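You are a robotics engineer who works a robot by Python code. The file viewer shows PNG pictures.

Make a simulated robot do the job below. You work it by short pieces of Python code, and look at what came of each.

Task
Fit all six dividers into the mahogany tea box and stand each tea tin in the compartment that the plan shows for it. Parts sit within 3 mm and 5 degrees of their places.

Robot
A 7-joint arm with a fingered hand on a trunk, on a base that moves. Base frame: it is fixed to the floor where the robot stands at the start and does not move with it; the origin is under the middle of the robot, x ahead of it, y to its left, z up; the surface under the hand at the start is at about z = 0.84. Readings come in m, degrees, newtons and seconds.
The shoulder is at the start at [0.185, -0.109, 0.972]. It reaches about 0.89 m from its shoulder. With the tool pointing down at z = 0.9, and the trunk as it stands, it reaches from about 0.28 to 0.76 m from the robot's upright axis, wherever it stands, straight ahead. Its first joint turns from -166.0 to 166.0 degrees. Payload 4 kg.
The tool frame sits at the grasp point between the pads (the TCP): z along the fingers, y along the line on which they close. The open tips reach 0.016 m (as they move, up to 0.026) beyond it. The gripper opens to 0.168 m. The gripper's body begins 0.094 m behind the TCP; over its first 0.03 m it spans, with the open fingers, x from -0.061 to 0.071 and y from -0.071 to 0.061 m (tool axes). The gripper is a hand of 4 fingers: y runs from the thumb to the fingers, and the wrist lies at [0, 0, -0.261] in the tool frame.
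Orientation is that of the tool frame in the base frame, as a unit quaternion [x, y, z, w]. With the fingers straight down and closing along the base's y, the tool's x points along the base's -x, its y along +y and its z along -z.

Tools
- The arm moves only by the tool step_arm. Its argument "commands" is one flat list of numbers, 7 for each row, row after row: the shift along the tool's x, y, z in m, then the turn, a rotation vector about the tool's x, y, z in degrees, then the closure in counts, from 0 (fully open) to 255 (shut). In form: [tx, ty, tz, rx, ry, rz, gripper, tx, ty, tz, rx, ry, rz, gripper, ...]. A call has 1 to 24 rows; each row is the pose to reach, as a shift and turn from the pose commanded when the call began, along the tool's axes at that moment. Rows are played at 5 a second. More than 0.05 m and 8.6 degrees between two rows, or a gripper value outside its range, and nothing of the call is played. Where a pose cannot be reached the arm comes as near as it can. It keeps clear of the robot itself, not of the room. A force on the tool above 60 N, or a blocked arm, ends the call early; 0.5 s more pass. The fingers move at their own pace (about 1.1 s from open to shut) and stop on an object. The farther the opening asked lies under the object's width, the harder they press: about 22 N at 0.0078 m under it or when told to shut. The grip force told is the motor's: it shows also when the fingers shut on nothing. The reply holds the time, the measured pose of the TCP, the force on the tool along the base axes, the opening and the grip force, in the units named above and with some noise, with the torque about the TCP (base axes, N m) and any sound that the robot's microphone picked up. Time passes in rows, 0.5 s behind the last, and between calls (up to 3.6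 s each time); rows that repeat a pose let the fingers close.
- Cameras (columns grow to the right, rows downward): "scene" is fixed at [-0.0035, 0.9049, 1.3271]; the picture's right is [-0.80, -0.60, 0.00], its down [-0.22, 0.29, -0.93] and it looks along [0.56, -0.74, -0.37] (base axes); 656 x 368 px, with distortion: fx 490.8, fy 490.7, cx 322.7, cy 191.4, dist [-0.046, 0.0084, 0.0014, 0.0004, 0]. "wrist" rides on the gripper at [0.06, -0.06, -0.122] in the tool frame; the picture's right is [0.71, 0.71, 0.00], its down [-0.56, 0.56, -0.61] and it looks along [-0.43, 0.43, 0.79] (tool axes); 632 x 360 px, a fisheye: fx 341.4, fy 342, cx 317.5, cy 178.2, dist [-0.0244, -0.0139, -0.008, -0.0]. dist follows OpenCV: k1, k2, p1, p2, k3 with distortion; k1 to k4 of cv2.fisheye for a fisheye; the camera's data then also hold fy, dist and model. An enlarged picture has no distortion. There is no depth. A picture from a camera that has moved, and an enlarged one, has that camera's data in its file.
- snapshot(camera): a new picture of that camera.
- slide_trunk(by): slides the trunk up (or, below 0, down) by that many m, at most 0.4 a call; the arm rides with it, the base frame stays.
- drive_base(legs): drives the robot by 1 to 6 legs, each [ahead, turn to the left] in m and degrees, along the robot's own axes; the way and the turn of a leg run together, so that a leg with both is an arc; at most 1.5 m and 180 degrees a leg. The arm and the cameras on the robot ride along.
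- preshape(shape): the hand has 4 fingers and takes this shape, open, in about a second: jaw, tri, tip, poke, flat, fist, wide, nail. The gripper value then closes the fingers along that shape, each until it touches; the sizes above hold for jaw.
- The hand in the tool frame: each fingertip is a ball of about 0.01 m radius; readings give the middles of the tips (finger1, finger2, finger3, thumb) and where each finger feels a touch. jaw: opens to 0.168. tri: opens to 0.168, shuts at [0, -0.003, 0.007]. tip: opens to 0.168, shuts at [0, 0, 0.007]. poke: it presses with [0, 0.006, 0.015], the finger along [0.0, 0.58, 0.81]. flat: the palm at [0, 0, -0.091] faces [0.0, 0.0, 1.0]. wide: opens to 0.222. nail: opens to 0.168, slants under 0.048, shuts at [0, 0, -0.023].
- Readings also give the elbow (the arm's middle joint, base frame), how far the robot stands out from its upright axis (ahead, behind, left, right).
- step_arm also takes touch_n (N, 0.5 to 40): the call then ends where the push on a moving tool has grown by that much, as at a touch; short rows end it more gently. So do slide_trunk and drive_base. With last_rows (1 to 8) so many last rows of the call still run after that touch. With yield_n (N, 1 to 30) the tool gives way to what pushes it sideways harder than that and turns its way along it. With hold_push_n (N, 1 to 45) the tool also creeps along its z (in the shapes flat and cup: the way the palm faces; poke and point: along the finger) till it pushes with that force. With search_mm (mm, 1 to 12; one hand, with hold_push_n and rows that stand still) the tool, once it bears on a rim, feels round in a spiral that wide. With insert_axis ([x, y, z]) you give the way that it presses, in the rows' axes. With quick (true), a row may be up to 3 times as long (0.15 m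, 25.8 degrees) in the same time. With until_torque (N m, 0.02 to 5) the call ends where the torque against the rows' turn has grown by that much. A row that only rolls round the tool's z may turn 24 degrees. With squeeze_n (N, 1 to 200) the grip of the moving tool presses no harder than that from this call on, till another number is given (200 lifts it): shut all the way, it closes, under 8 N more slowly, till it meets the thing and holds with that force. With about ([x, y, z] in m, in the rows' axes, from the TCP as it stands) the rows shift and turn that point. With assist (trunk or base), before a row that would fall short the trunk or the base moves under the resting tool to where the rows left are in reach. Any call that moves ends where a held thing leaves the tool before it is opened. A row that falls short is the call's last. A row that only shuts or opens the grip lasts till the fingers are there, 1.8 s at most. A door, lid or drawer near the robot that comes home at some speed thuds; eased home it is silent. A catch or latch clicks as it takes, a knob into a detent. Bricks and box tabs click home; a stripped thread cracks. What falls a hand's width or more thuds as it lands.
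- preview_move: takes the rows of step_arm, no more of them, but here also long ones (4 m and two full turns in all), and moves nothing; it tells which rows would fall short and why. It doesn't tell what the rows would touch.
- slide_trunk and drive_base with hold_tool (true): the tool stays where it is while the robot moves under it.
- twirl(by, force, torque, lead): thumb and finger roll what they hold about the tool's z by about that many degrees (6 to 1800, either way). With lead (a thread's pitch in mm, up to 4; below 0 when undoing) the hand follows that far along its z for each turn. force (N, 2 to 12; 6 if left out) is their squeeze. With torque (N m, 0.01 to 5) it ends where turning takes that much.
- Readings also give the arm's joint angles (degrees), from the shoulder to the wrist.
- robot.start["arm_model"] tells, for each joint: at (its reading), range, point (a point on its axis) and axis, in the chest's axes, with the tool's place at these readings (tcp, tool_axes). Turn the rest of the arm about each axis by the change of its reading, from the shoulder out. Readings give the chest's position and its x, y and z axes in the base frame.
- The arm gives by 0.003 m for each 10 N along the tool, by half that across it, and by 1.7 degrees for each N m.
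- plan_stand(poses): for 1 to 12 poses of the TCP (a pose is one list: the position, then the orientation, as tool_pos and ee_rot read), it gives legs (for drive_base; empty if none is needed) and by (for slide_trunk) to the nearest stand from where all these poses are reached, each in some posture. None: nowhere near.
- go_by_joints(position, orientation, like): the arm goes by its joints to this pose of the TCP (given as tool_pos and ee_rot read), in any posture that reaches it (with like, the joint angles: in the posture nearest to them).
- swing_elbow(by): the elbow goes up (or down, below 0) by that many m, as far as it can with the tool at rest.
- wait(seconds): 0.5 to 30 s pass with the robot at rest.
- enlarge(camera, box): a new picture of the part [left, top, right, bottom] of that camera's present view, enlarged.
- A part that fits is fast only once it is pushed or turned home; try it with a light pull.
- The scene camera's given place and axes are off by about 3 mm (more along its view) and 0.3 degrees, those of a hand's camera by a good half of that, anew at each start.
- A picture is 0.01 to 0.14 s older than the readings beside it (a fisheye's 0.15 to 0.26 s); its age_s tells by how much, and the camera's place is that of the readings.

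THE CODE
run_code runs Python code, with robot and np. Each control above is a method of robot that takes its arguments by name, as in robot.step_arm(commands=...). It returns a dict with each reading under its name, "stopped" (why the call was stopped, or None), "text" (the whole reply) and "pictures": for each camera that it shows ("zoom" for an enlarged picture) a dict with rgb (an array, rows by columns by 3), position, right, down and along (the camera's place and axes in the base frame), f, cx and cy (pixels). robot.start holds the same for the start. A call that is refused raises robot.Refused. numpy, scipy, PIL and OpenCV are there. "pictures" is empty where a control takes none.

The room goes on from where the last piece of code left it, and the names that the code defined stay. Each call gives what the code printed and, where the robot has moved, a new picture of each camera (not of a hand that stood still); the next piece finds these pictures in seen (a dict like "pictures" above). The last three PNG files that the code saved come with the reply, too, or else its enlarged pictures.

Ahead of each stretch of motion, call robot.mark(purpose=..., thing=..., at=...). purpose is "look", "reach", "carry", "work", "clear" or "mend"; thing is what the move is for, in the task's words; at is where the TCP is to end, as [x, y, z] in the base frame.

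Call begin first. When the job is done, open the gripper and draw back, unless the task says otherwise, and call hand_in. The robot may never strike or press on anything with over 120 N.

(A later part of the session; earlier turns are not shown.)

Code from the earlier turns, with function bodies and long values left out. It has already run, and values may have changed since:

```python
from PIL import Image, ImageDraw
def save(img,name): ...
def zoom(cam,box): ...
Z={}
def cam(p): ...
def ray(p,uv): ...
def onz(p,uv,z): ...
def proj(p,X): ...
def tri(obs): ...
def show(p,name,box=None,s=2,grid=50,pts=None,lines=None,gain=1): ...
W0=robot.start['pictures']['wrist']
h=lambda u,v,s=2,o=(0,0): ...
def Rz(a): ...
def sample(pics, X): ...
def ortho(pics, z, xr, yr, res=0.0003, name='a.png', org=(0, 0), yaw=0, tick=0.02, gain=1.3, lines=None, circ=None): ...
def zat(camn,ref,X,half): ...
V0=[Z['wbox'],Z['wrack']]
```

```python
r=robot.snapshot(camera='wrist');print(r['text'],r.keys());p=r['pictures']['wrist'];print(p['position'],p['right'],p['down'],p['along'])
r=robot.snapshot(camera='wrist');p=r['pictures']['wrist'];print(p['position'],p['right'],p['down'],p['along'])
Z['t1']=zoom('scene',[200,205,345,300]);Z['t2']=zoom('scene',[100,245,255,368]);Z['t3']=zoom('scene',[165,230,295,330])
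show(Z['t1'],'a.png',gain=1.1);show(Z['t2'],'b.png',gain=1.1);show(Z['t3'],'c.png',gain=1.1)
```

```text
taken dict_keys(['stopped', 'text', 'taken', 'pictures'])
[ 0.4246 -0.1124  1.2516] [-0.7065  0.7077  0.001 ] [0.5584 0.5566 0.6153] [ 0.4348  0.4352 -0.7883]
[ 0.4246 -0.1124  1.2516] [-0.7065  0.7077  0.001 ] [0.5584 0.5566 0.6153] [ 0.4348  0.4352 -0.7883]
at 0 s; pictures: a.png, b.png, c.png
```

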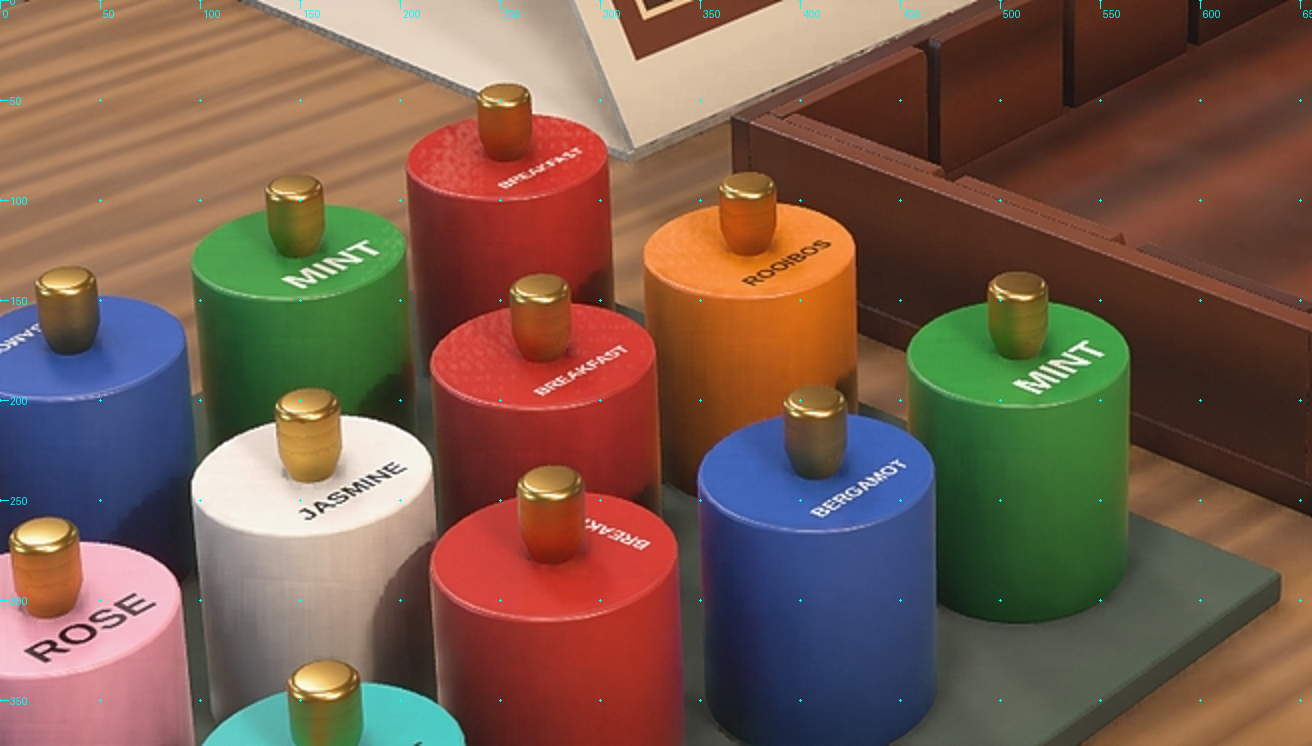

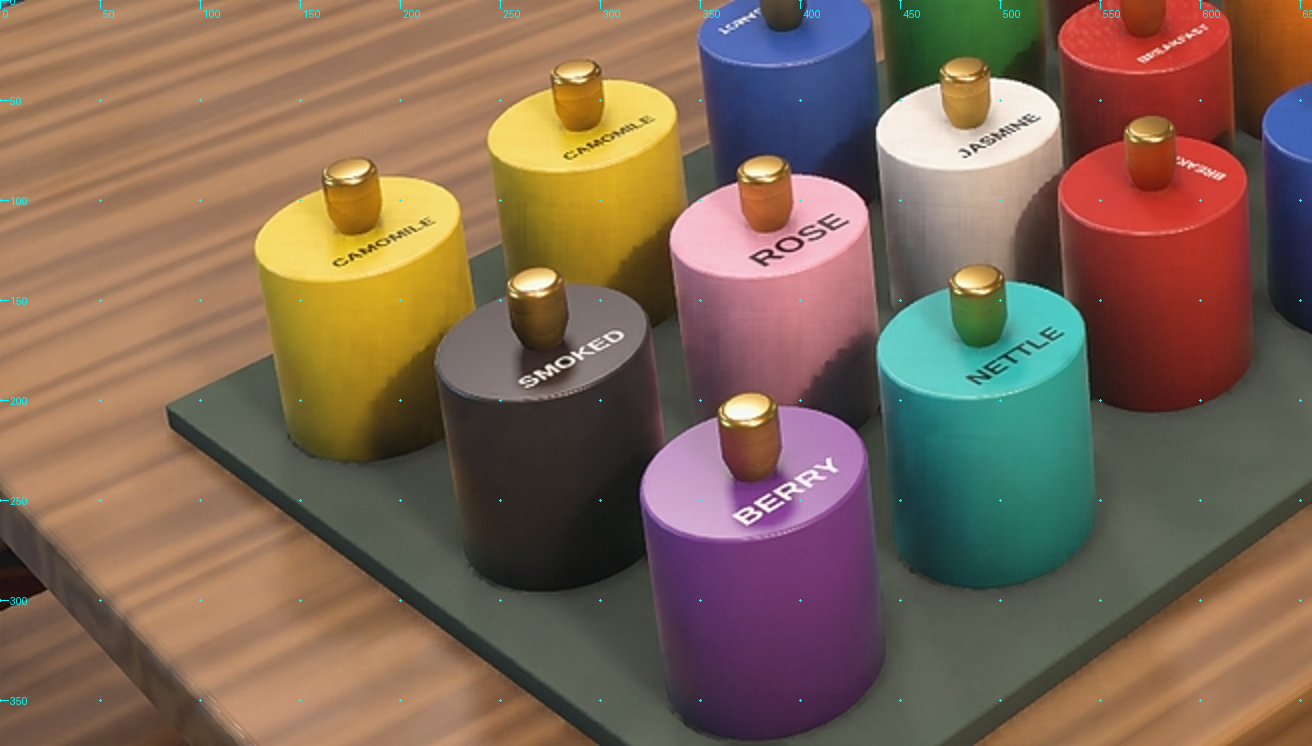

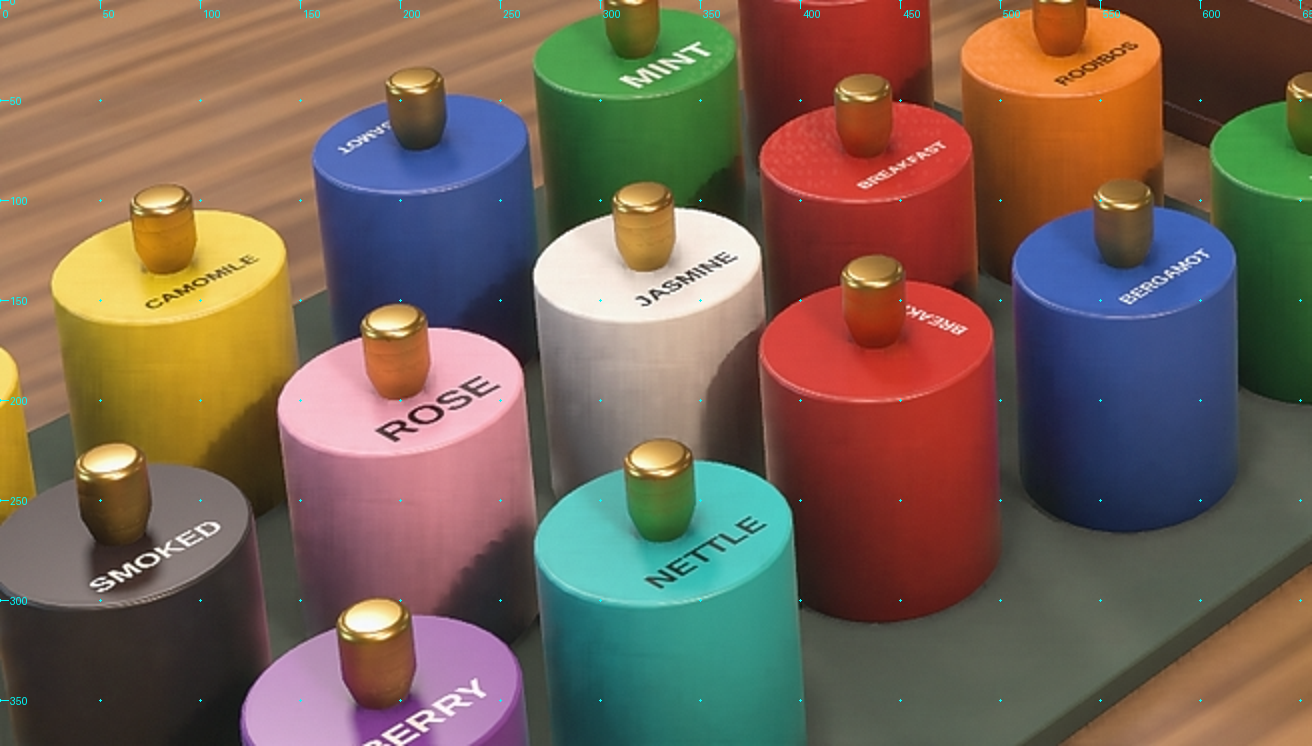

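```python
print('knob',*tri([(Z['wbox'],h(808,1163)),(Z['t1'],h(504,93))]))
print('lid',*tri([(Z['wbox'],h(803,1134)),(Z['t1'],h(508,156))]))
print('mat corner',*tri([(Z['wbox'],h(670,1050)),(Z['wbox'],h(670,1050))]) if 0 else onz(Z['wbox'],h(670,1053),0.846))
print('card BL',*tri([(Z['wbox'],h(545,998)),(Z['t1'],h(632,148))]))
K={'bBREAKFAST':('t1',504,93),'bMINT':('t1',294,185),'bBERGAMOT':('t1',66,277),'bCAMOMILE1':('t2',576,70),'bCAMOMILE2':('t2',349,170),
'mROOIBOS':('t1',748,182),'mBREAKFAST':('t1',540,285),'mJASMINE':('t1',307,400),'mROSE':('t2',764,168),'mSMOKED':('t2',535,281),
'fMINT':('t1',1018,283),'fBERGAMOT':('t1',815,398),'fBREAKFAST':('t1',550,478),'fNETTLE':('t2',977,277),'fBERRY':('t2',748,408)}
for k,(p,u,v) in K.items(): print(k,onz(Z[p],h(u,v),0.92))
# lid width
print(onz(Z['t1'],[h(908,354),h(1130,354),h(1019,354)],0.902))
from scipy.spatial.transform import Rotation as Rot
def Rtool(yaw): return Rz(yaw)@np.diag([-1.,1,-1])
print(Rot.from_matrix(Rtool(0)).as_quat())
```

```text
knob [0.6495 0.2752 0.9188] [0.0013, 0.0013]
lid [0.649  0.2756 0.9012] [0.0014, 0.0014]
mat corner 0.6950978925479403 0.23326489505935527 0.8459999999999999
card BL [0.716  0.16   0.8403] [0.001, 0.001]
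bBREAKFAST [0.6451 0.2783 0.92  ]
bMINT [0.6477 0.3474 0.92  ]
bBERGAMOT [0.6534 0.4122 0.92  ]
bCAMOMILE1 [0.652  0.4864 0.92  ]
bCAMOMILE2 [0.6545 0.556  0.92  ]
mROOIBOS [0.5611 0.2798 0.92  ]
mBREAKFAST [0.5635 0.3493 0.92  ]
mJASMINE [0.5659 0.4185 0.92  ]
mROSE [0.5673 0.4888 0.92  ]
mSMOKED [0.5698 0.5582 0.92  ]
fMINT [0.4766 0.2823 0.92  ]
fBERGAMOT [0.4788 0.3516 0.92  ]
fBREAKFAST [0.5008 0.4108 0.92  ]
fNETTLE [0.4833 0.4906 0.92  ]
fBERRY [0.4852 0.5604 0.92  ]
[[0.4965 0.2983 0.902 ]
 [0.4555 0.2674 0.902 ]
 [0.476  0.2828 0.902 ]]
[0. 1. 0. 0.]
at 0 s; pictures: none, as the robot has not moved
```

```python
ST={'p':np.array(robot.start['tool_pos']),'R':Rtool(0.0),'g':0,'last':robot.start}
LOG=[]
def yaw_of(R):
    y=R[:,1];return np.degrees(np.arctan2(-y[0],y[1]))
def meas(r): return np.array(r['tool_pos']),Rot.from_quat(r['ee_rot']).as_matrix()
def rows_for(poses):
    out=[]
    for p,R,g in poses:
        out+=list(ST['R'].T@(np.array(p)-ST['p']))+list(Rot.from_matrix(ST['R'].T@R).as_rotvec(degrees=True))+[float(g)]
    return [float(x) for x in out]
def G(w): return float(np.clip(255*(1-w/0.168),0,255))
def brief(r):
    p,R=meas(r);tilt=Rot.from_matrix(R@Rtool(yaw_of(R)).T).as_rotvec(degrees=True)
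    print('t',r['time'],'pos',p,'yaw %.2f'%yaw_of(R),'tilt',tilt[:2].round(2),'F',r['contact_force'],'T',r['ft_torque'],'w',r['grip_width'],'gf',r['grip_force'],'stop:',r['stopped'])
    known=('time','tool_pos','ee_rot','contact_force','ft_torque','grip_width','grip_force','shape','fingertips','joint angles','elbow','trunk travel','robot x','stands out','chest')
    for l in r['text'].split('\n'):
        if l.strip() and not l.startswith(known): print('   |',l)
def play(poses,**kw):
    r=robot.step_arm(commands=rows_for(poses),**kw)
    if r['stopped'] or any(k in kw for k in('hold_push_n','yield_n','search_mm')):
        ST['p'],ST['R']=meas(r)
    else:
        ST['p'],ST['R']=np.array(poses[-1][0],float),poses[-1][1]
    ST['g']=poses[-1][2];ST['last']=r;LOG.append((ST['p'].copy(),ST['R'].copy(),{k:v for k,v in r.items() if k!='pictures'}))
    brief(r);return r
def path(wps,R1=None,g1=None,blend=0.03,vmax=0.046,wmax=8.0,acc=0.016,rot=(0,1),gs=(0,1),vend=0.004,nmin=1):
    # rounded polyline from the commanded pose through wps; turn and grip change on the way
    P=[ST['p']]+[np.array(w,float) for w in wps];R0=ST['R'];g0=ST['g']
    R1=R0 if R1 is None else R1;g1=g0 if g1 is None else g1
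    pts=[P[0]]
    for i in range(1,len(P)-1):
        a,b=P[i-1]-P[i],P[i+1]-P[i];la,lb=np.linalg.norm(a),np.linalg.norm(b)
        bl=blend[i-1] if hasattr(blend,'__len__') else blend
        A=P[i]+a/la*min(bl,la*(1 if i==1 else .5));B=P[i]+b/lb*min(bl,lb*(1 if i==len(P)-2 else .5))
        pts+=list(np.linspace(pts[-1],A,60))[1:]
        pts+=[(1-t)**2*A+2*t*(1-t)*P[i]+t*t*B for t in np.linspace(0,1,60)[1:]]
    pts+=list(np.linspace(pts[-1],P[-1],60))[1:]
    pts=np.array(pts);s=np.r_[0,np.cumsum(np.linalg.norm(np.diff(pts,axis=0),axis=1)+1e-9)];L=s[-1]
    rv=Rot.from_matrix(R1@R0.T).as_rotvec(degrees=True);ang=np.linalg.norm(rv)
    ss=np.linspace(0,L,1000)
    def fr(x):
        t=np.clip((x/L-rot[0])/(rot[1]-rot[0]),0,1);return .6*t+.4*t*t*(3-2*t)
    dr=np.gradient(fr(ss),ss)*ang
    v=np.minimum(vmax,wmax/np.maximum(dr,1e-6));v[0]=min(v[0],0.006);v[-1]=min(v[-1],vend);ds=ss[1]
    for i in range(1,1000): v[i]=min(v[i],np.sqrt(v[i-1]**2+2*acc*ds))
    for i in range(998,-1,-1): v[i]=min(v[i],np.sqrt(v[i+1]**2+2*acc*ds))
    t=np.r_[0,np.cumsum(ds/((v[1:]+v[:-1])/2))];n=max(int(np.ceil(t[-1])),nmin)
    out=[]
    for k in range(1,n+1):
        x=np.interp(t[-1]*k/n,t,ss);p=np.array([np.interp(x,s,pts[:,j]) for j in range(3)])
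        u=np.clip((x/L-gs[0])/(gs[1]-gs[0]),0,1)
        out.append((p,Rot.from_rotvec(rv*fr(x),degrees=True).as_matrix()@R0,g0+(g1-g0)*u))
    return out
def prev(poses): print(len(poses),robot.preview_move(commands=rows_for(poses))['text'])
pp=path([(0.595,-0.335,0.97)],Rtool(-96.5));prev(pp)
prev([((0.597,-0.337,0.882),Rtool(-96.5),0),((0.37,-0.27,0.882),Rtool(-96.5),0),((0.56,0.04,0.882),Rtool(-92.5),0),((0.53,0.13,0.882),Rtool(-2.5),0),((0.658,0.555,0.92),Rtool(0),0)])
for y in (0,30,-30): print(robot.plan_stand(poses=[[0.658,0.555,0.92]+list(Rot.from_matrix(Rtool(y)).as_quat()),[0.658,0.555,1.0]+list(Rot.from_matrix(Rtool(y)).as_quat()),[0.47,-0.08,0.92]+list(Rot.from_matrix(Rtool(y)).as_quat())])['text'])
```

```text
14 every row is in reach
fingertips at the last pose, as now bent (base frame): [[0.605, -0.242, 0.963], [0.687, -0.345, 0.963], [0.584, -0.427, 0.963], [0.502, -0.324, 0.963]]
5 would fall short: row 5 (row 5: the arm can't take that pose from this posture; short by 0.132 m and 1.0 degrees; no clear posture reaches the last pose from here; it does with the base 0.2 m ahead and 0.0 to the left; it does with the tool turned by [21.0, -21.0, 0.0] degrees about the base axes; with assist the robot looks for a place from which the rows are in reach)
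fingertips at the last pose, as now bent (base frame): [[0.565, 0.556, 0.913], [0.658, 0.649, 0.912], [0.751, 0.555, 0.913], [0.658, 0.463, 0.913]]
legs: [[0.0, 80.5], [0.4562, 0.0], [0.0, -80.5]]
by: 0.0
legs: [[0.0, 80.5], [0.4562, 0.0], [0.0, -80.5]]
by: 0.0
legs: [[0.0, 80.5], [0.4562, 0.0], [0.0, -80.5]]
by: 0.0
at 0 s; pictures: scene, wrist
```

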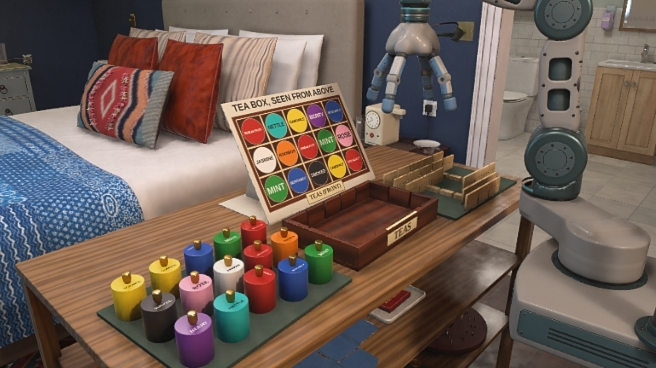

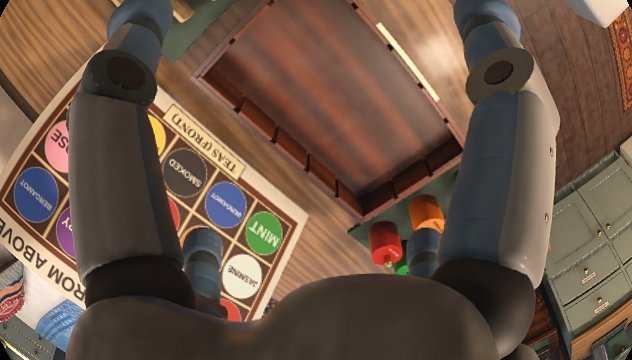

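```python
robot.mark(purpose='reach',thing='first long divider',at=[0.597,-0.336,0.882])
r=robot.preshape(shape='tip');print(r['text'])
r=play(path([(0.597,-0.336,0.965)],Rtool(-96.5),G(0.024)))
print(r['text'])
```

```text
time: 0.9
tool_pos: [0.4855, -0.0522, 1.1306]
ee_rot: [-0.001, 1.0, 0.0, 0.0]
contact_force: [-0.6, 0.3, -0.1]
ft_torque: [0.02, -0.03, 0.02]
grip_width: 0.1679
grip_force: 0.0
shape: tip
fingertips: [[0.1195, 0.0, -0.0093], [0.0004, 0.0934, 0.0068], [-0.1203, -0.0003, -0.0091], [0.0007, -0.0936, 0.0067]]
joint angles: [41.2, -52.0, -1.9, 83.7, -0.2, 98.1, -78.9]
elbow: [0.2109, -0.1045, 1.3148]
trunk travel left (down, up): [-0.536, 0.054]
robot x, y, heading: [0.0005, -0.0011, -0.2]
stands out: [0.619, 0.255, 0.267, 0.267]
chest position: [0.0007, 0.0001, 1.0514]
chest axes: [[1.0, 0.0, 0.0], [0.0, 1.0, 0.0], [0.0, 0.0, 1.0]]
t 4.2 pos [ 0.5963 -0.3361  0.9642] yaw -96.65 tilt [0.02 0.32] F [0.6, 0.5, -0.4] T [-0.04, 0.04, 0.01] w 0.0284 gf 16.2 stop: None
   | joints allow a turn about the tool's z of: [200.0, -210.0]
time: 4.2
tool_pos: [0.5963, -0.3361, 0.9642]
ee_rot: [0.747, 0.665, -0.002, -0.002]
contact_force: [0.6, 0.5, -0.4]
ft_torque: [-0.04, 0.04, 0.01]
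grip_width: 0.0284
grip_force: 16.2
shape: tip
fingertips: [[0.1222, -0.0004, -0.0115], [0.0005, 0.0167, 0.0035], [-0.123, 0.0002, -0.011], [0.0004, -0.0178, 0.0042]]
joint angles: [42.1, -13.7, 36.1, 64.6, 1.1, 79.5, -22.8]
elbow: [0.3445, -0.1987, 1.242]
joints allow a turn about the tool's z of: [200.0, -210.0]
trunk travel left (down, up): [-0.536, 0.054]
robot x, y, heading: [0.0005, -0.0011, -0.2]
stands out: [0.668, 0.255, 0.267, 0.473]
chest position: [0.0007, 0.0001, 1.0515]
chest axes: [[1.0, 0.0, 0.0], [0.0, 1.0, 0.0], [0.0, 0.0, 1.0]]
at 4 s; pictures: scene, wrist
```

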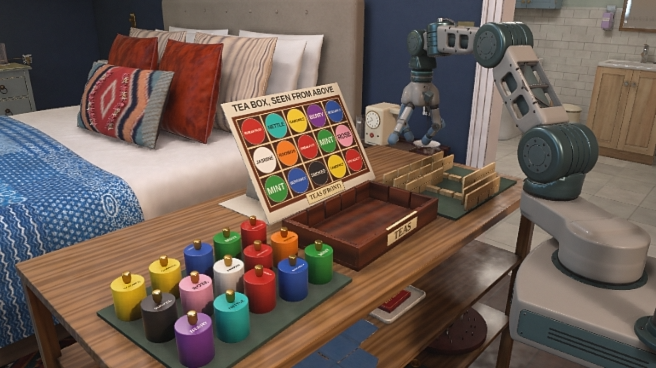

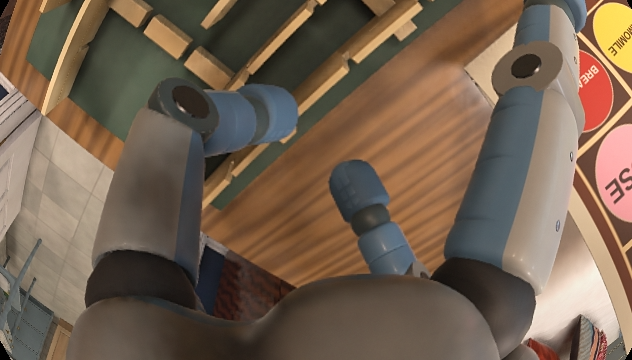

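```python
def snap(c='wrist'): return robot.snapshot(camera=c)['pictures'][c]
W1=snap();print(W1['position'],W1['right'],W1['down'],W1['along'],W1['age_s'])
p=seen['wrist'];print(p['position'],p['right'],p['down'],p['along'],p['age_s'])
def views(ref,Xs,half=60,big=True):
    V=[ref]
    for X in Xs: V.append(zat('wrist',ref,X,half))
    return V
V1=views(W1,[(0.6,-0.2,0.885),(0.6,-0.27,0.885),(0.59,-0.33,0.885),(0.58,-0.45,0.885),(0.53,-0.27,0.885),(0.52,-0.35,0.885),(0.43,-0.35,0.885),(0.42,-0.45,0.885)],70)
ortho(V1,0.883,(-0.19,0.14),(-0.19,0.2),res=0.0003,org=(0.53,-0.325),yaw=-6.5)
show(W1,'b.png')
```

```text
[ 0.5435 -0.2701  1.0847] [ 0.7831  0.6218 -0.0045] [ 0.4932 -0.6166  0.6137] [ 0.3788 -0.4828 -0.7896] 0.216
[ 0.5435 -0.2701  1.0847] [ 0.7831  0.6218 -0.0045] [ 0.4932 -0.6166  0.6137] [ 0.3788 -0.4828 -0.7896] 0.216
at 4 s; pictures: a.png, b.png
```

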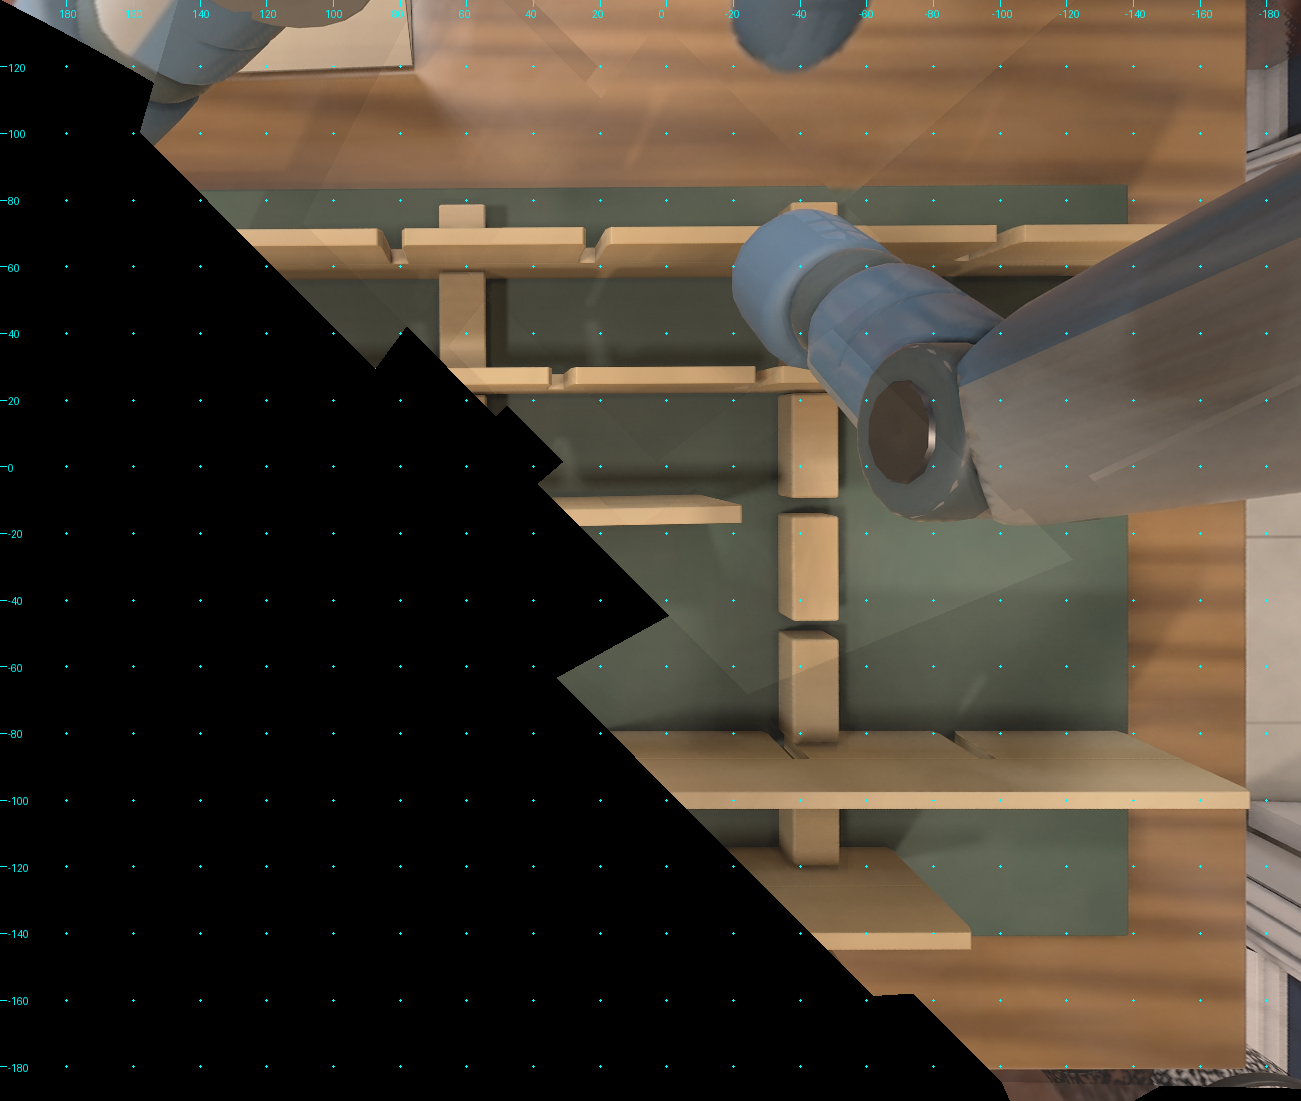

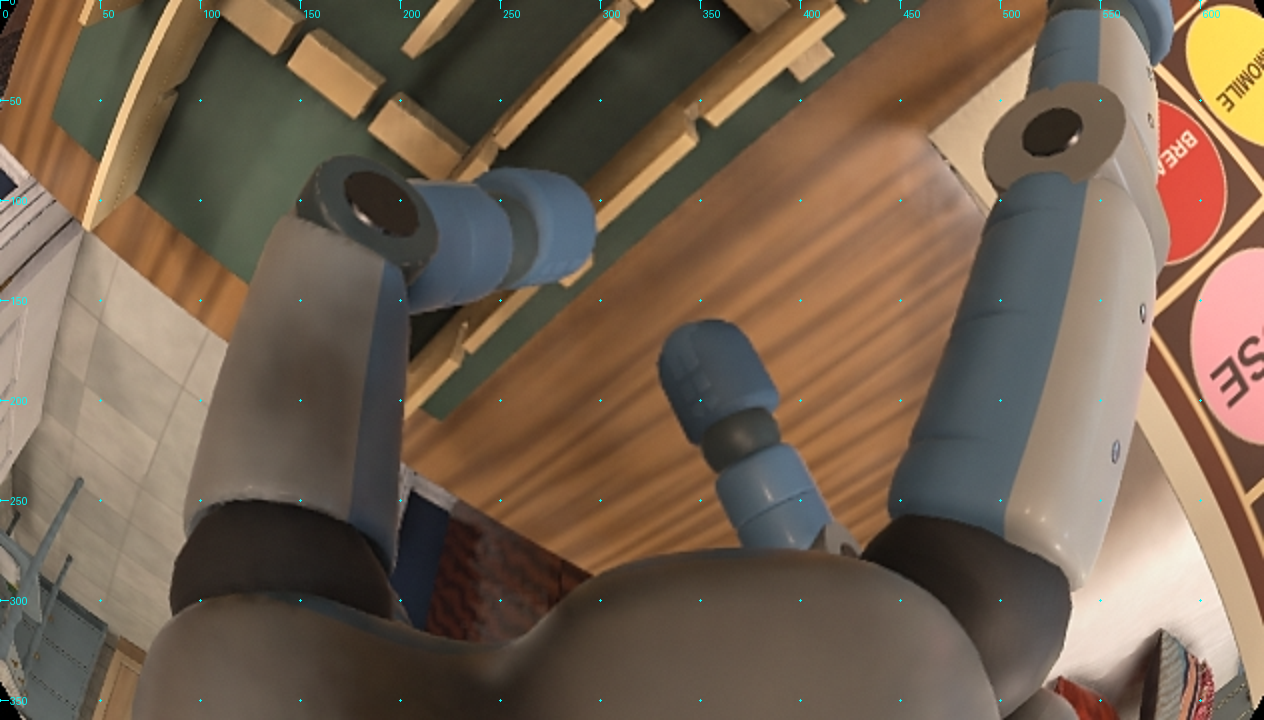

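```python
r=ST['last'];p,R=meas(r)
T=np.array(r['fingertips'])@R.T+p
zz=zoom('wrist',[210,60,430,260])
show(zz,'a.png',pts=T,s=1.5,lines=[[T[1],T[3]]])
print(R.T@(W1['position']-p), R.T@W1['right'],R.T@W1['down'],R.T@W1['along'])
p0,R0=meas(robot.start);print(R0.T@(W0['position']-p0), R0.T@W0['right'],R0.T@W0['down'],R0.T@W0['along'])
zs=zoom('scene',[375,90,475,190]);show(zs,'b.png',pts=T,s=1.5)
```

```text
[ 0.0594 -0.0608 -0.1202] [0.7083 0.7059 0.0003] [-0.5556  0.5578 -0.6167] [-0.4354  0.4366  0.7873]
[ 0.061  -0.0601 -0.121 ] [ 0.7051  0.7091 -0.001 ] [-0.5595  0.5555 -0.6153] [-0.4357  0.4343  0.7883]
at 4 s; pictures: a.png, b.png
```

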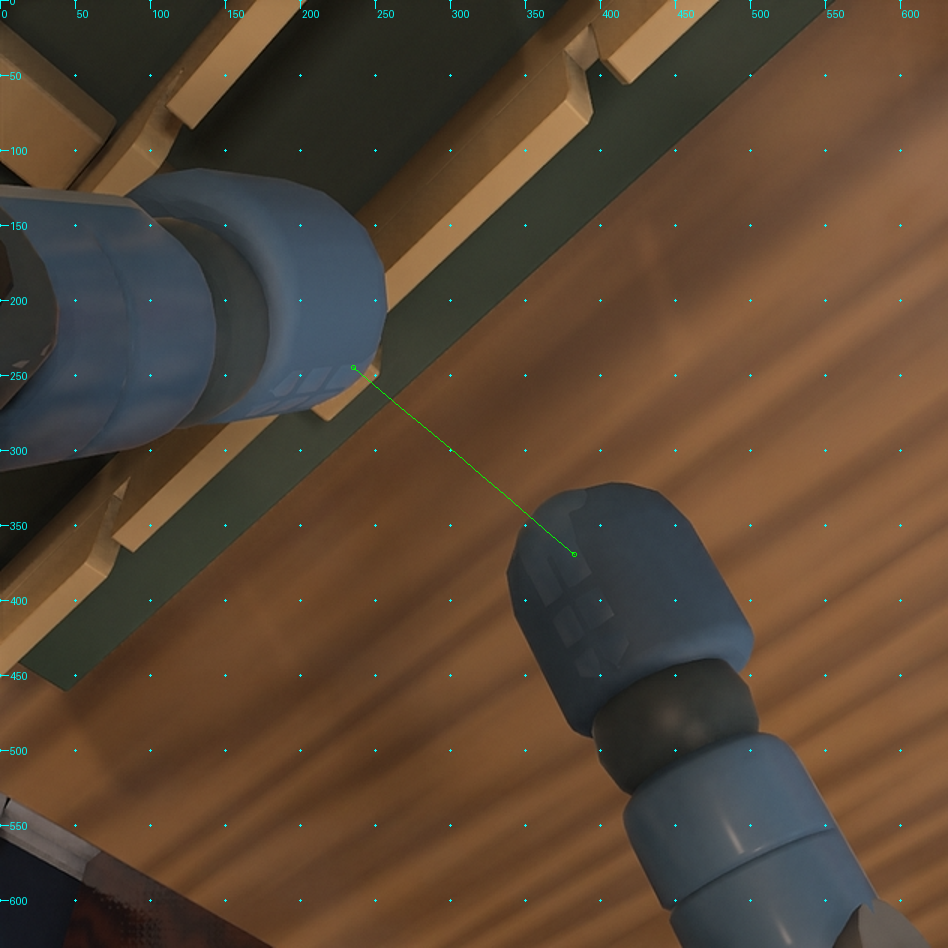

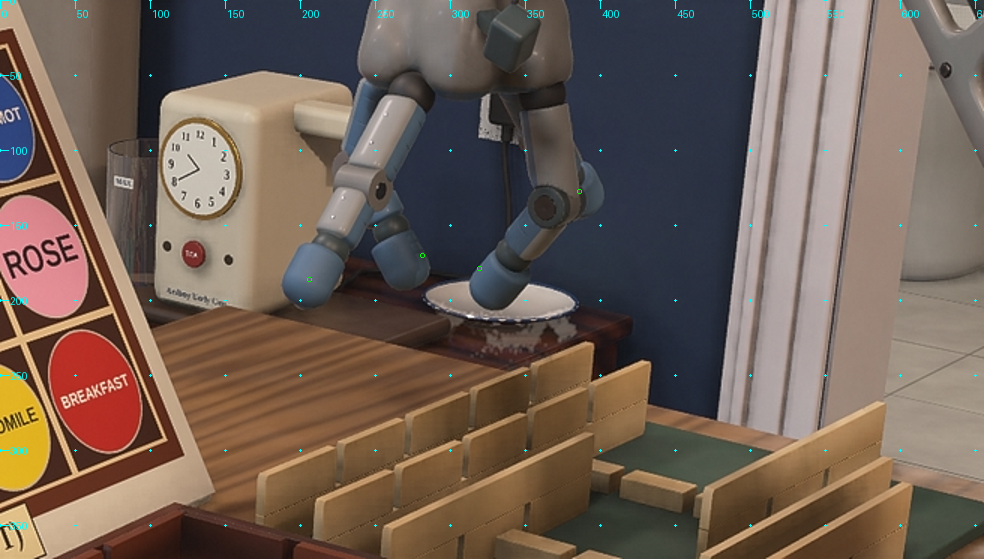

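```python
r=play(path([(0.5982,-0.3428,0.92),(0.5982,-0.3428,0.906)],Rtool(-96.2),G(0.016),gs=(0,0.3)))
print(r['fingertips'])
W2=r['pictures']['wrist']
V2=views(W2,[(0.605,-0.28,0.884),(0.6,-0.31,0.884),(0.595,-0.36,0.884),(0.585,-0.45,0.884),(0.55,-0.36,0.884),(0.54,-0.42,0.884),(0.43,-0.42,0.884)],80)
ortho(V2,0.8835,(-0.12,0.12),(-0.19,0.12),res=0.00025,org=(0.53,-0.325),yaw=-6.5)
```

```text
t 5.5 pos [ 0.5975 -0.3428  0.9055] yaw -96.49 tilt [-0.07  0.25] F [-0.2, -0.5, 0.6] T [-0.04, -0.01, 0.02] w 0.0168 gf 0.0 stop: None
   | joints allow a turn about the tool's z of: [200.0, -150.0]
[[0.1214, 0.0001, -0.0108], [0.0005, 0.0111, 0.0025], [-0.1225, 0.0, -0.0112], [0.0005, -0.014, 0.0048]]
Traceback (most recent call last):
  File "code14", line 4, in <module>
    W2=r['pictures']['wrist']
       ~~~~~~~~~~~~~^^^^^^^^^
KeyError: 'wrist'
at 6 s; pictures: scene, wrist
```

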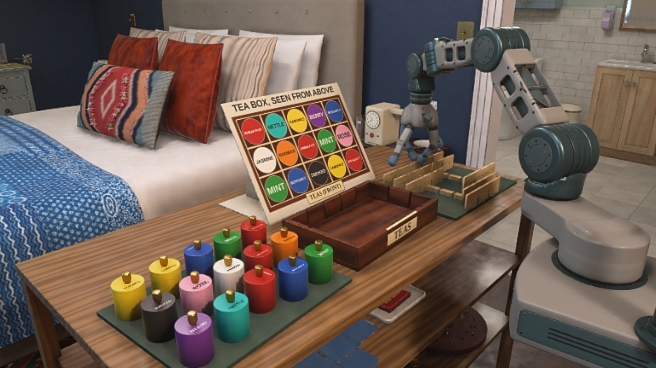

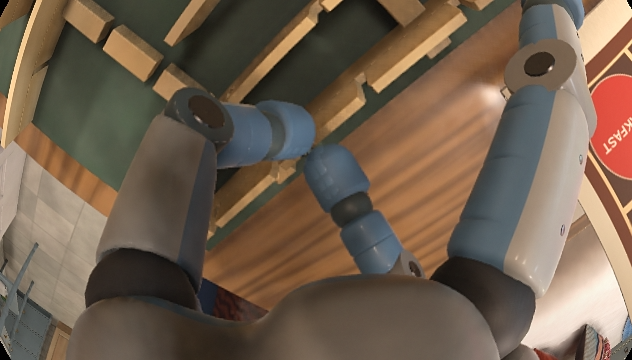

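```python
W2=snap()
r=ST['last'];p,R=meas(r)
T=np.array(r['fingertips'])@R.T+p
zz=zoom('wrist',[230,70,410,230])
show(zz,'a.png',pts=T,s=1.5,lines=[[T[1],T[3]]])
zs=zoom('scene',[380,120,460,175]);show(zs,'b.png',pts=T,s=1.5)
V2=views(W2,[(0.605,-0.28,0.884),(0.6,-0.31,0.884),(0.595,-0.36,0.884),(0.585,-0.45,0.884),(0.55,-0.36,0.884),(0.54,-0.42,0.884),(0.43,-0.42,0.884)],80)
ortho(V2,0.8835,(-0.12,0.12),(-0.19,0.12),res=0.00025,org=(0.53,-0.325),yaw=-6.5,name='c.png')
print(W2['position'],p,R.T@(W2['position']-p))
```

```text
[ 0.5444 -0.2749  1.0259] [ 0.5975 -0.3428  0.9055] [ 0.0613 -0.0609 -0.1202]
at 6 s; pictures: a.png, b.png, c.png
```

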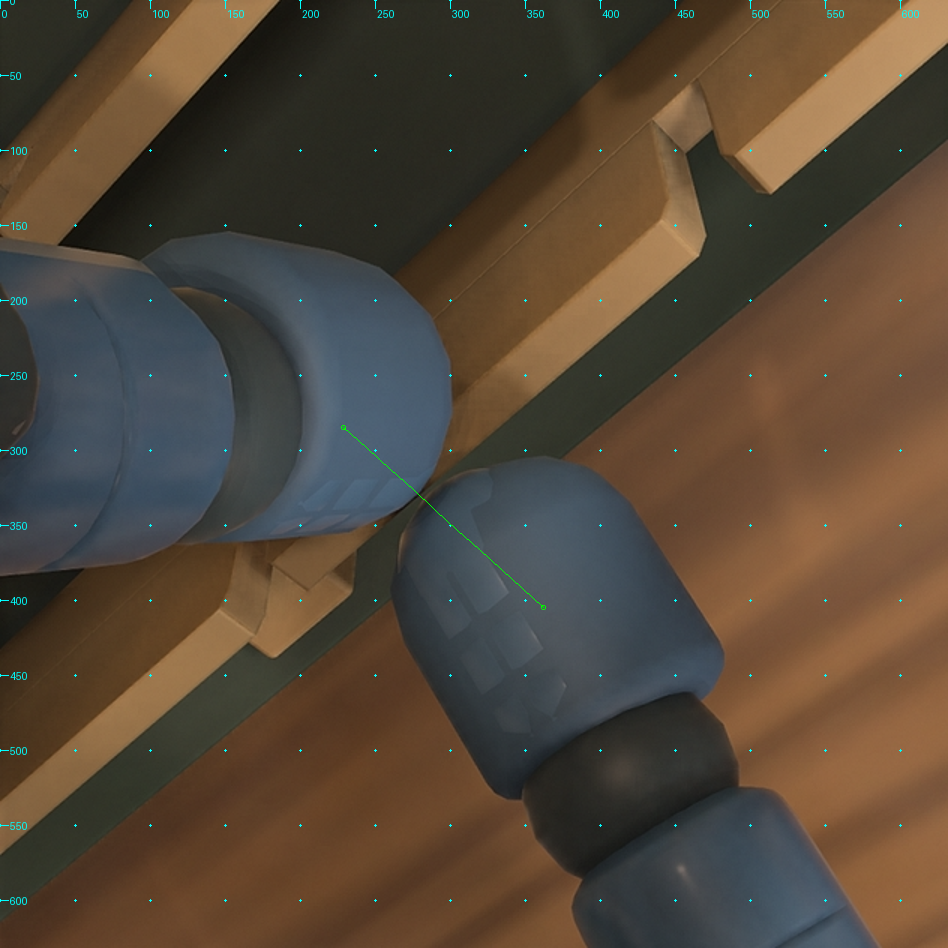

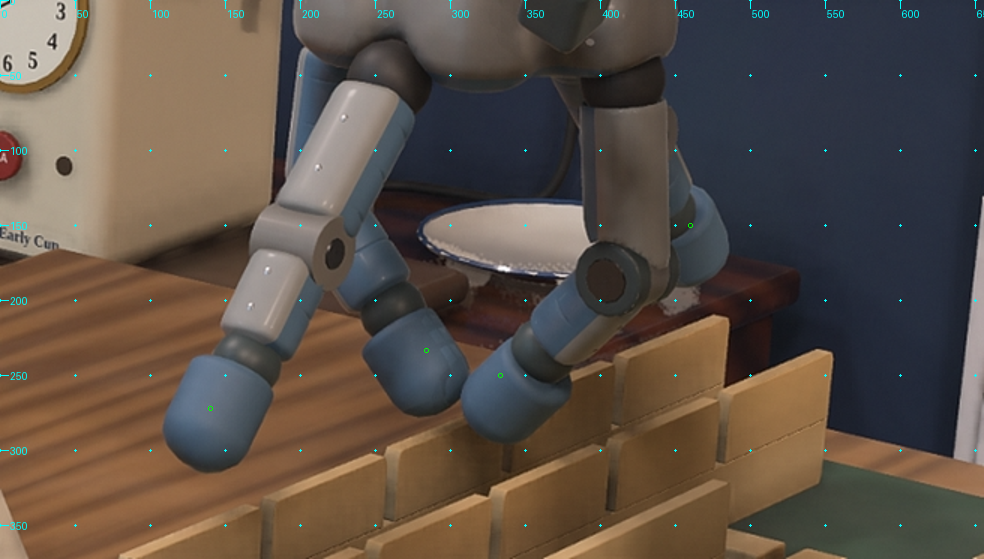

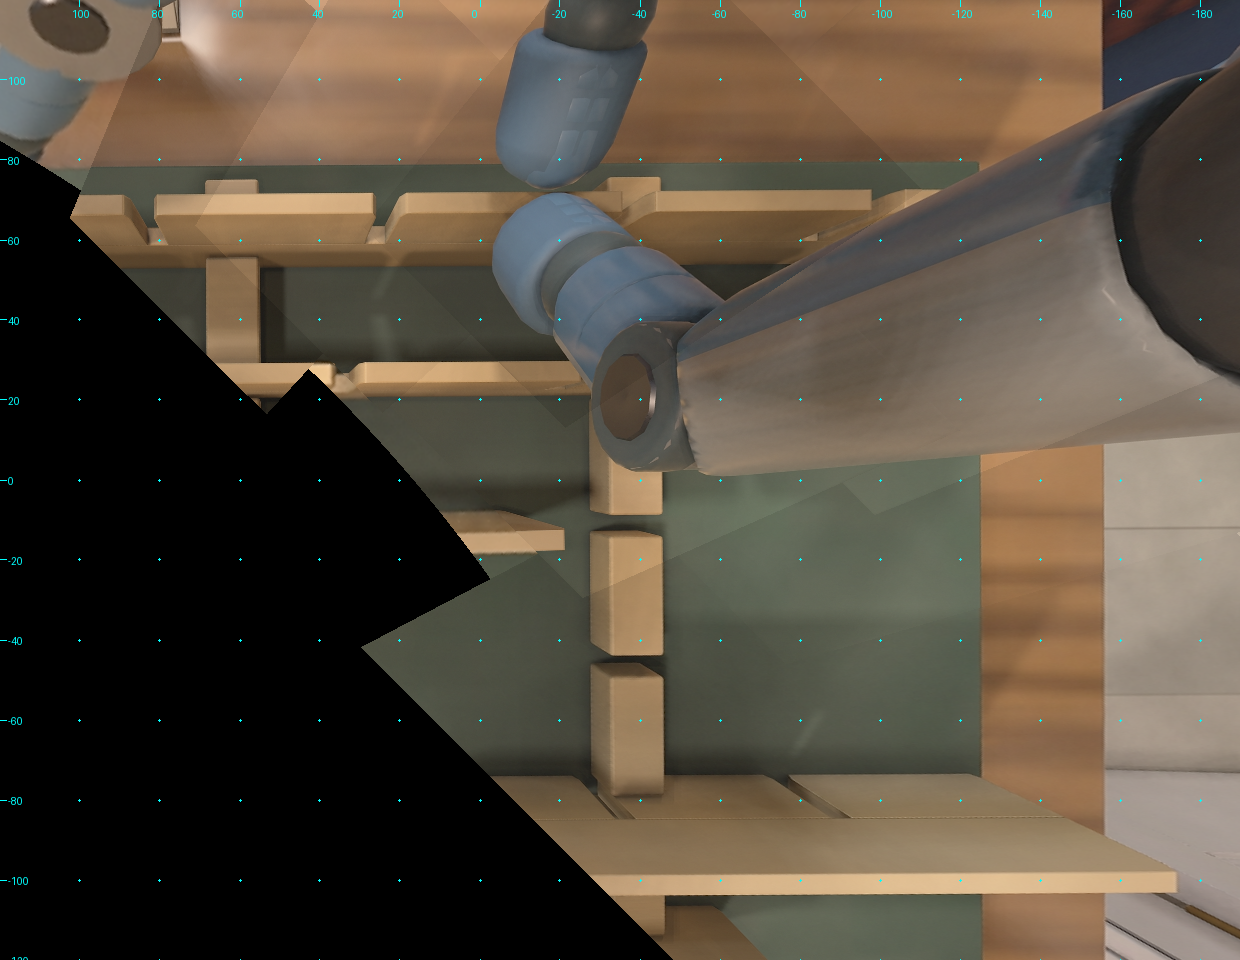

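```python
Rg=Rtool(-96.1)
ps=[((0.600,-0.343,0.9045),Rg,G(0.027)),((0.6008,-0.3431,0.901),Rg,G(0.027))]+[((0.6008,-0.3431,z),Rg,G(0.027)) for z in (0.896,0.891,0.887,0.8845,0.8825,0.881)]
r=play(ps,touch_n=3)
print(r['text'])
W3=snap()
r=ST['last'];p,R=meas(r)
T=np.array(r['fingertips'])@R.T+p
zz=zoom('wrist',[230,70,410,230])
show(zz,'a.png',pts=T,s=1.5,lines=[[T[1],T[3]]])
zs=zoom('scene',[380,130,460,185]);show(zs,'b.png',pts=T,s=1.5)
```

```text
t 7.6 pos [ 0.6014 -0.3425  0.8843] yaw -95.92 tilt [-0.23  0.26] F [-0.7, 0.3, 1.0] T [-0.01, -0.02, -0.02] w 0.0279 gf 0.0 stop: stopped in row 8: the force on the tool changed by as much as was asked; the commanded pose now lies on the row's line, as far along as the tool got
   | touch: [[0.1267, -0.0007, -0.0067], -, [-0.1253, -0.0016, -0.0041], -]
   | joints allow a turn about the tool's z of: [200.0, -150.0]
   | stopped in row 8: the force on the tool changed by as much as was asked; the commanded pose now lies on the row's line, as far along as the tool got
time: 7.6
tool_pos: [0.6014, -0.3425, 0.8843]
ee_rot: [0.743, 0.67, -0.003, 0.0]
contact_force: [-0.7, 0.3, 1.0]
ft_torque: [-0.01, -0.02, -0.02]
grip_width: 0.0279
grip_force: 0.0
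shape: tip
fingertips: [[0.1263, -0.0006, -0.0139], [-0.0002, 0.0227, 0.0062], [-0.1246, -0.0001, -0.0131], [0.0002, -0.0224, 0.0059]]
touch: [[0.1267, -0.0007, -0.0067], -, [-0.1253, -0.0016, -0.0041], -]
joint angles: [42.6, -14.1, 41.5, 71.5, 0.8, 67.1, -23.3]
elbow: [0.3575, -0.2083, 1.2229]
joints allow a turn about the tool's z of: [200.0, -150.0]
trunk travel left (down, up): [-0.536, 0.054]
robot x, y, heading: [0.0005, -0.0011, -0.2]
stands out: [0.674, 0.255, 0.267, 0.481]
chest position: [0.0007, 0.0001, 1.0514]
chest axes: [[1.0, 0.0, 0.0], [0.0, 1.0, 0.0], [0.0, 0.0, 1.0]]
stopped in row 8: the force on the tool changed by as much as was asked; the commanded pose now lies on the row's line, as far along as the tool got
at 8 s; pictures: scene, wrist, a.png, b.png
```

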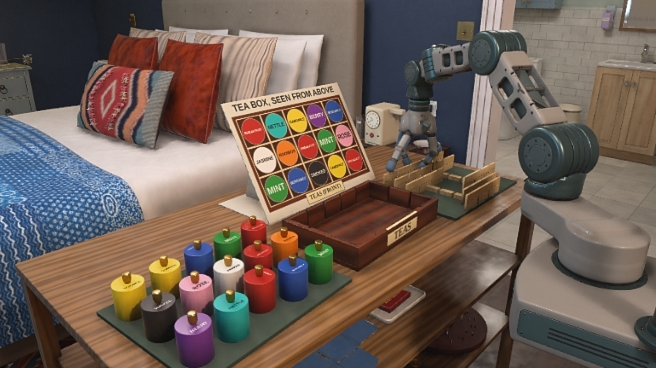

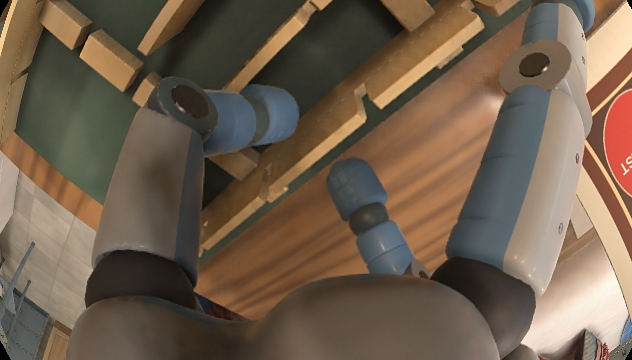

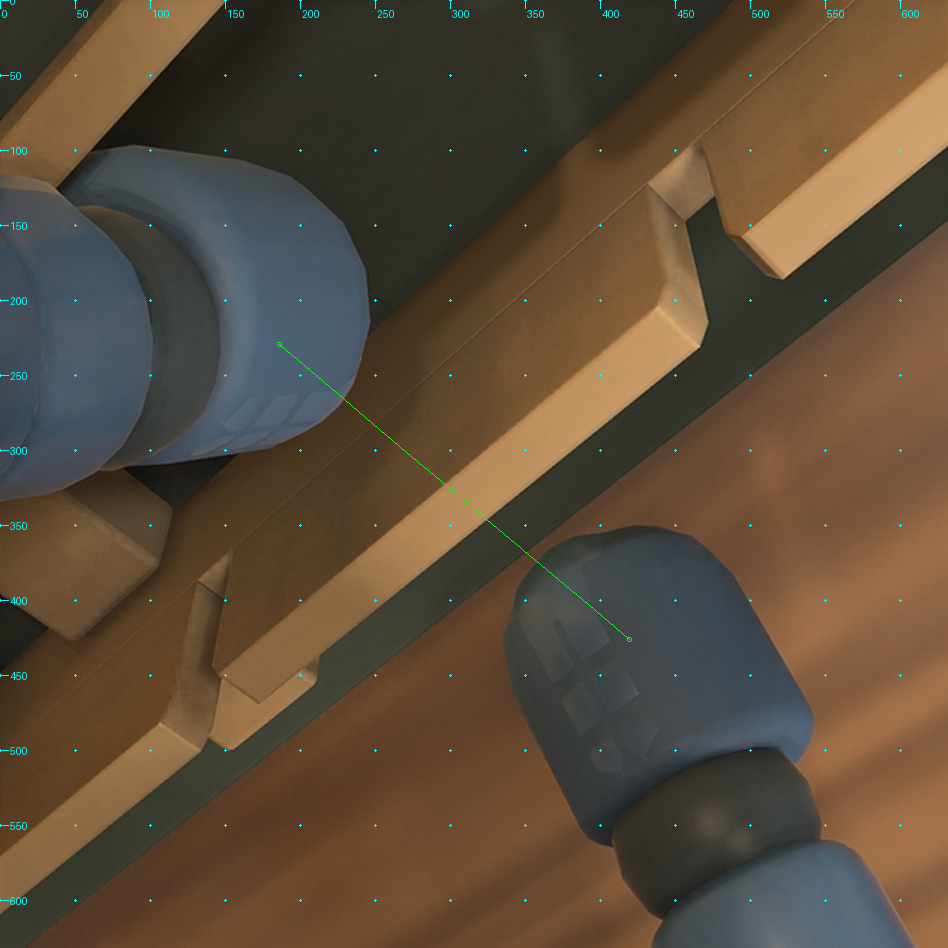

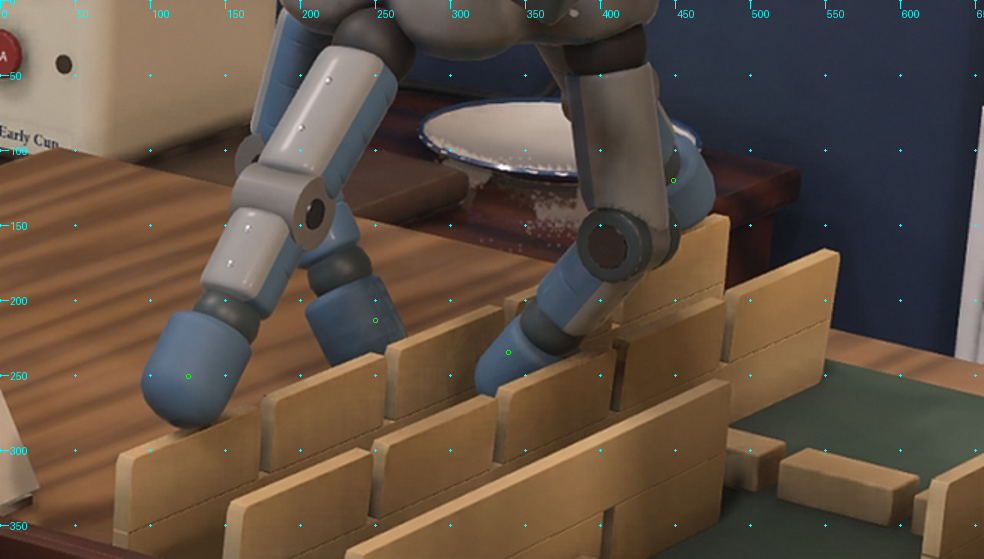

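```python
def play(poses,**kw):
    p0=ST['p'].copy()
    r=robot.step_arm(commands=rows_for(poses),**kw)
    pm,Rm=meas(r)
    if any(k in kw for k in('hold_push_n','yield_n','search_mm')):
        ST['p'],ST['R']=pm,poses[-1][1]
    elif r['stopped']:
        import re
        m=re.search(r'row (\d+)',r['stopped']);k=int(m.group(1))-1 if m else len(poses)-1
        P=np.array([p0]+[q[0] for q in poses[:k+1]],float);best=None
        for i in range(len(P)-1):
            d=P[i+1]-P[i];t=np.clip((pm-P[i])@d/max(d@d,1e-12),0,1);q=P[i]+t*d
            if best is None or np.linalg.norm(q-pm)<best[0]: best=(np.linalg.norm(q-pm),q,i)
        ST['p'],ST['R']=best[1],poses[best[2]][1]
        poses=poses[:k+1]
    else:
        ST['p'],ST['R']=np.array(poses[-1][0],float),poses[-1][1]
    ST['g']=poses[-1][2];ST['last']=r;LOG.append((ST['p'].copy(),ST['R'].copy(),{k:v for k,v in r.items() if k!='pictures'}))
    brief(r);return r
ST['p']=np.array([0.6008,-0.3431,0.8843]);ST['R']=Rg
r=play([(ST['p'],Rg,255)]);print(r['fingertips'])
if r['grip_force']>8:
    robot.mark(purpose='carry',thing='first long divider',at=[0.566,0.042,0.885])
    r=play(path([ST['p']+[0,0,0.06]],acc=0.008),);print(r['fingertips'])
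```

```text
t 9.5 pos [ 0.6014 -0.3427  0.884 ] yaw -95.92 tilt [-0.23  0.26] F [-0.3, 0.2, 1.0] T [0.06, 0.02, 0.01] w 0.0047 gf 21.7 stop: None
   | mean force: [0.03, 0.2, 1.13]
   | touch: [[0.1241, -0.0003, -0.0054], [-0.0001, 0.0002, 0.0056], [-0.1248, -0.0014, -0.0048], [0.0, -0.0043, 0.005]]
   | joints allow a turn about the tool's z of: [200.0, -150.0]
[[0.1238, -0.0004, -0.0131], [-0.0001, 0.006, 0.005], [-0.1238, 0.0005, -0.0123], [0.0004, -0.012, 0.0053]]
t 11.0 pos [ 0.6018 -0.344   0.9437] yaw -95.92 tilt [-0.15  0.17] F [-0.1, 0.1, -0.4] T [0.0, -0.01, -0.02] w 0.0045 gf 22.2 stop: None
   | touch: [[0.1242, -0.0004, -0.0054], [0.0002, 0.0001, 0.0051], [-0.1234, -0.0003, -0.0053], [-0.0002, -0.0049, 0.0052]]
   | joints allow a turn about the tool's z of: [200.0, -150.0]
[[0.1244, -0.0004, -0.0125], [-0.0001, 0.006, 0.005], [-0.1244, 0.0, -0.0125], [-0.0002, -0.0106, 0.0048]]
at 11 s; pictures: scene, wrist
```

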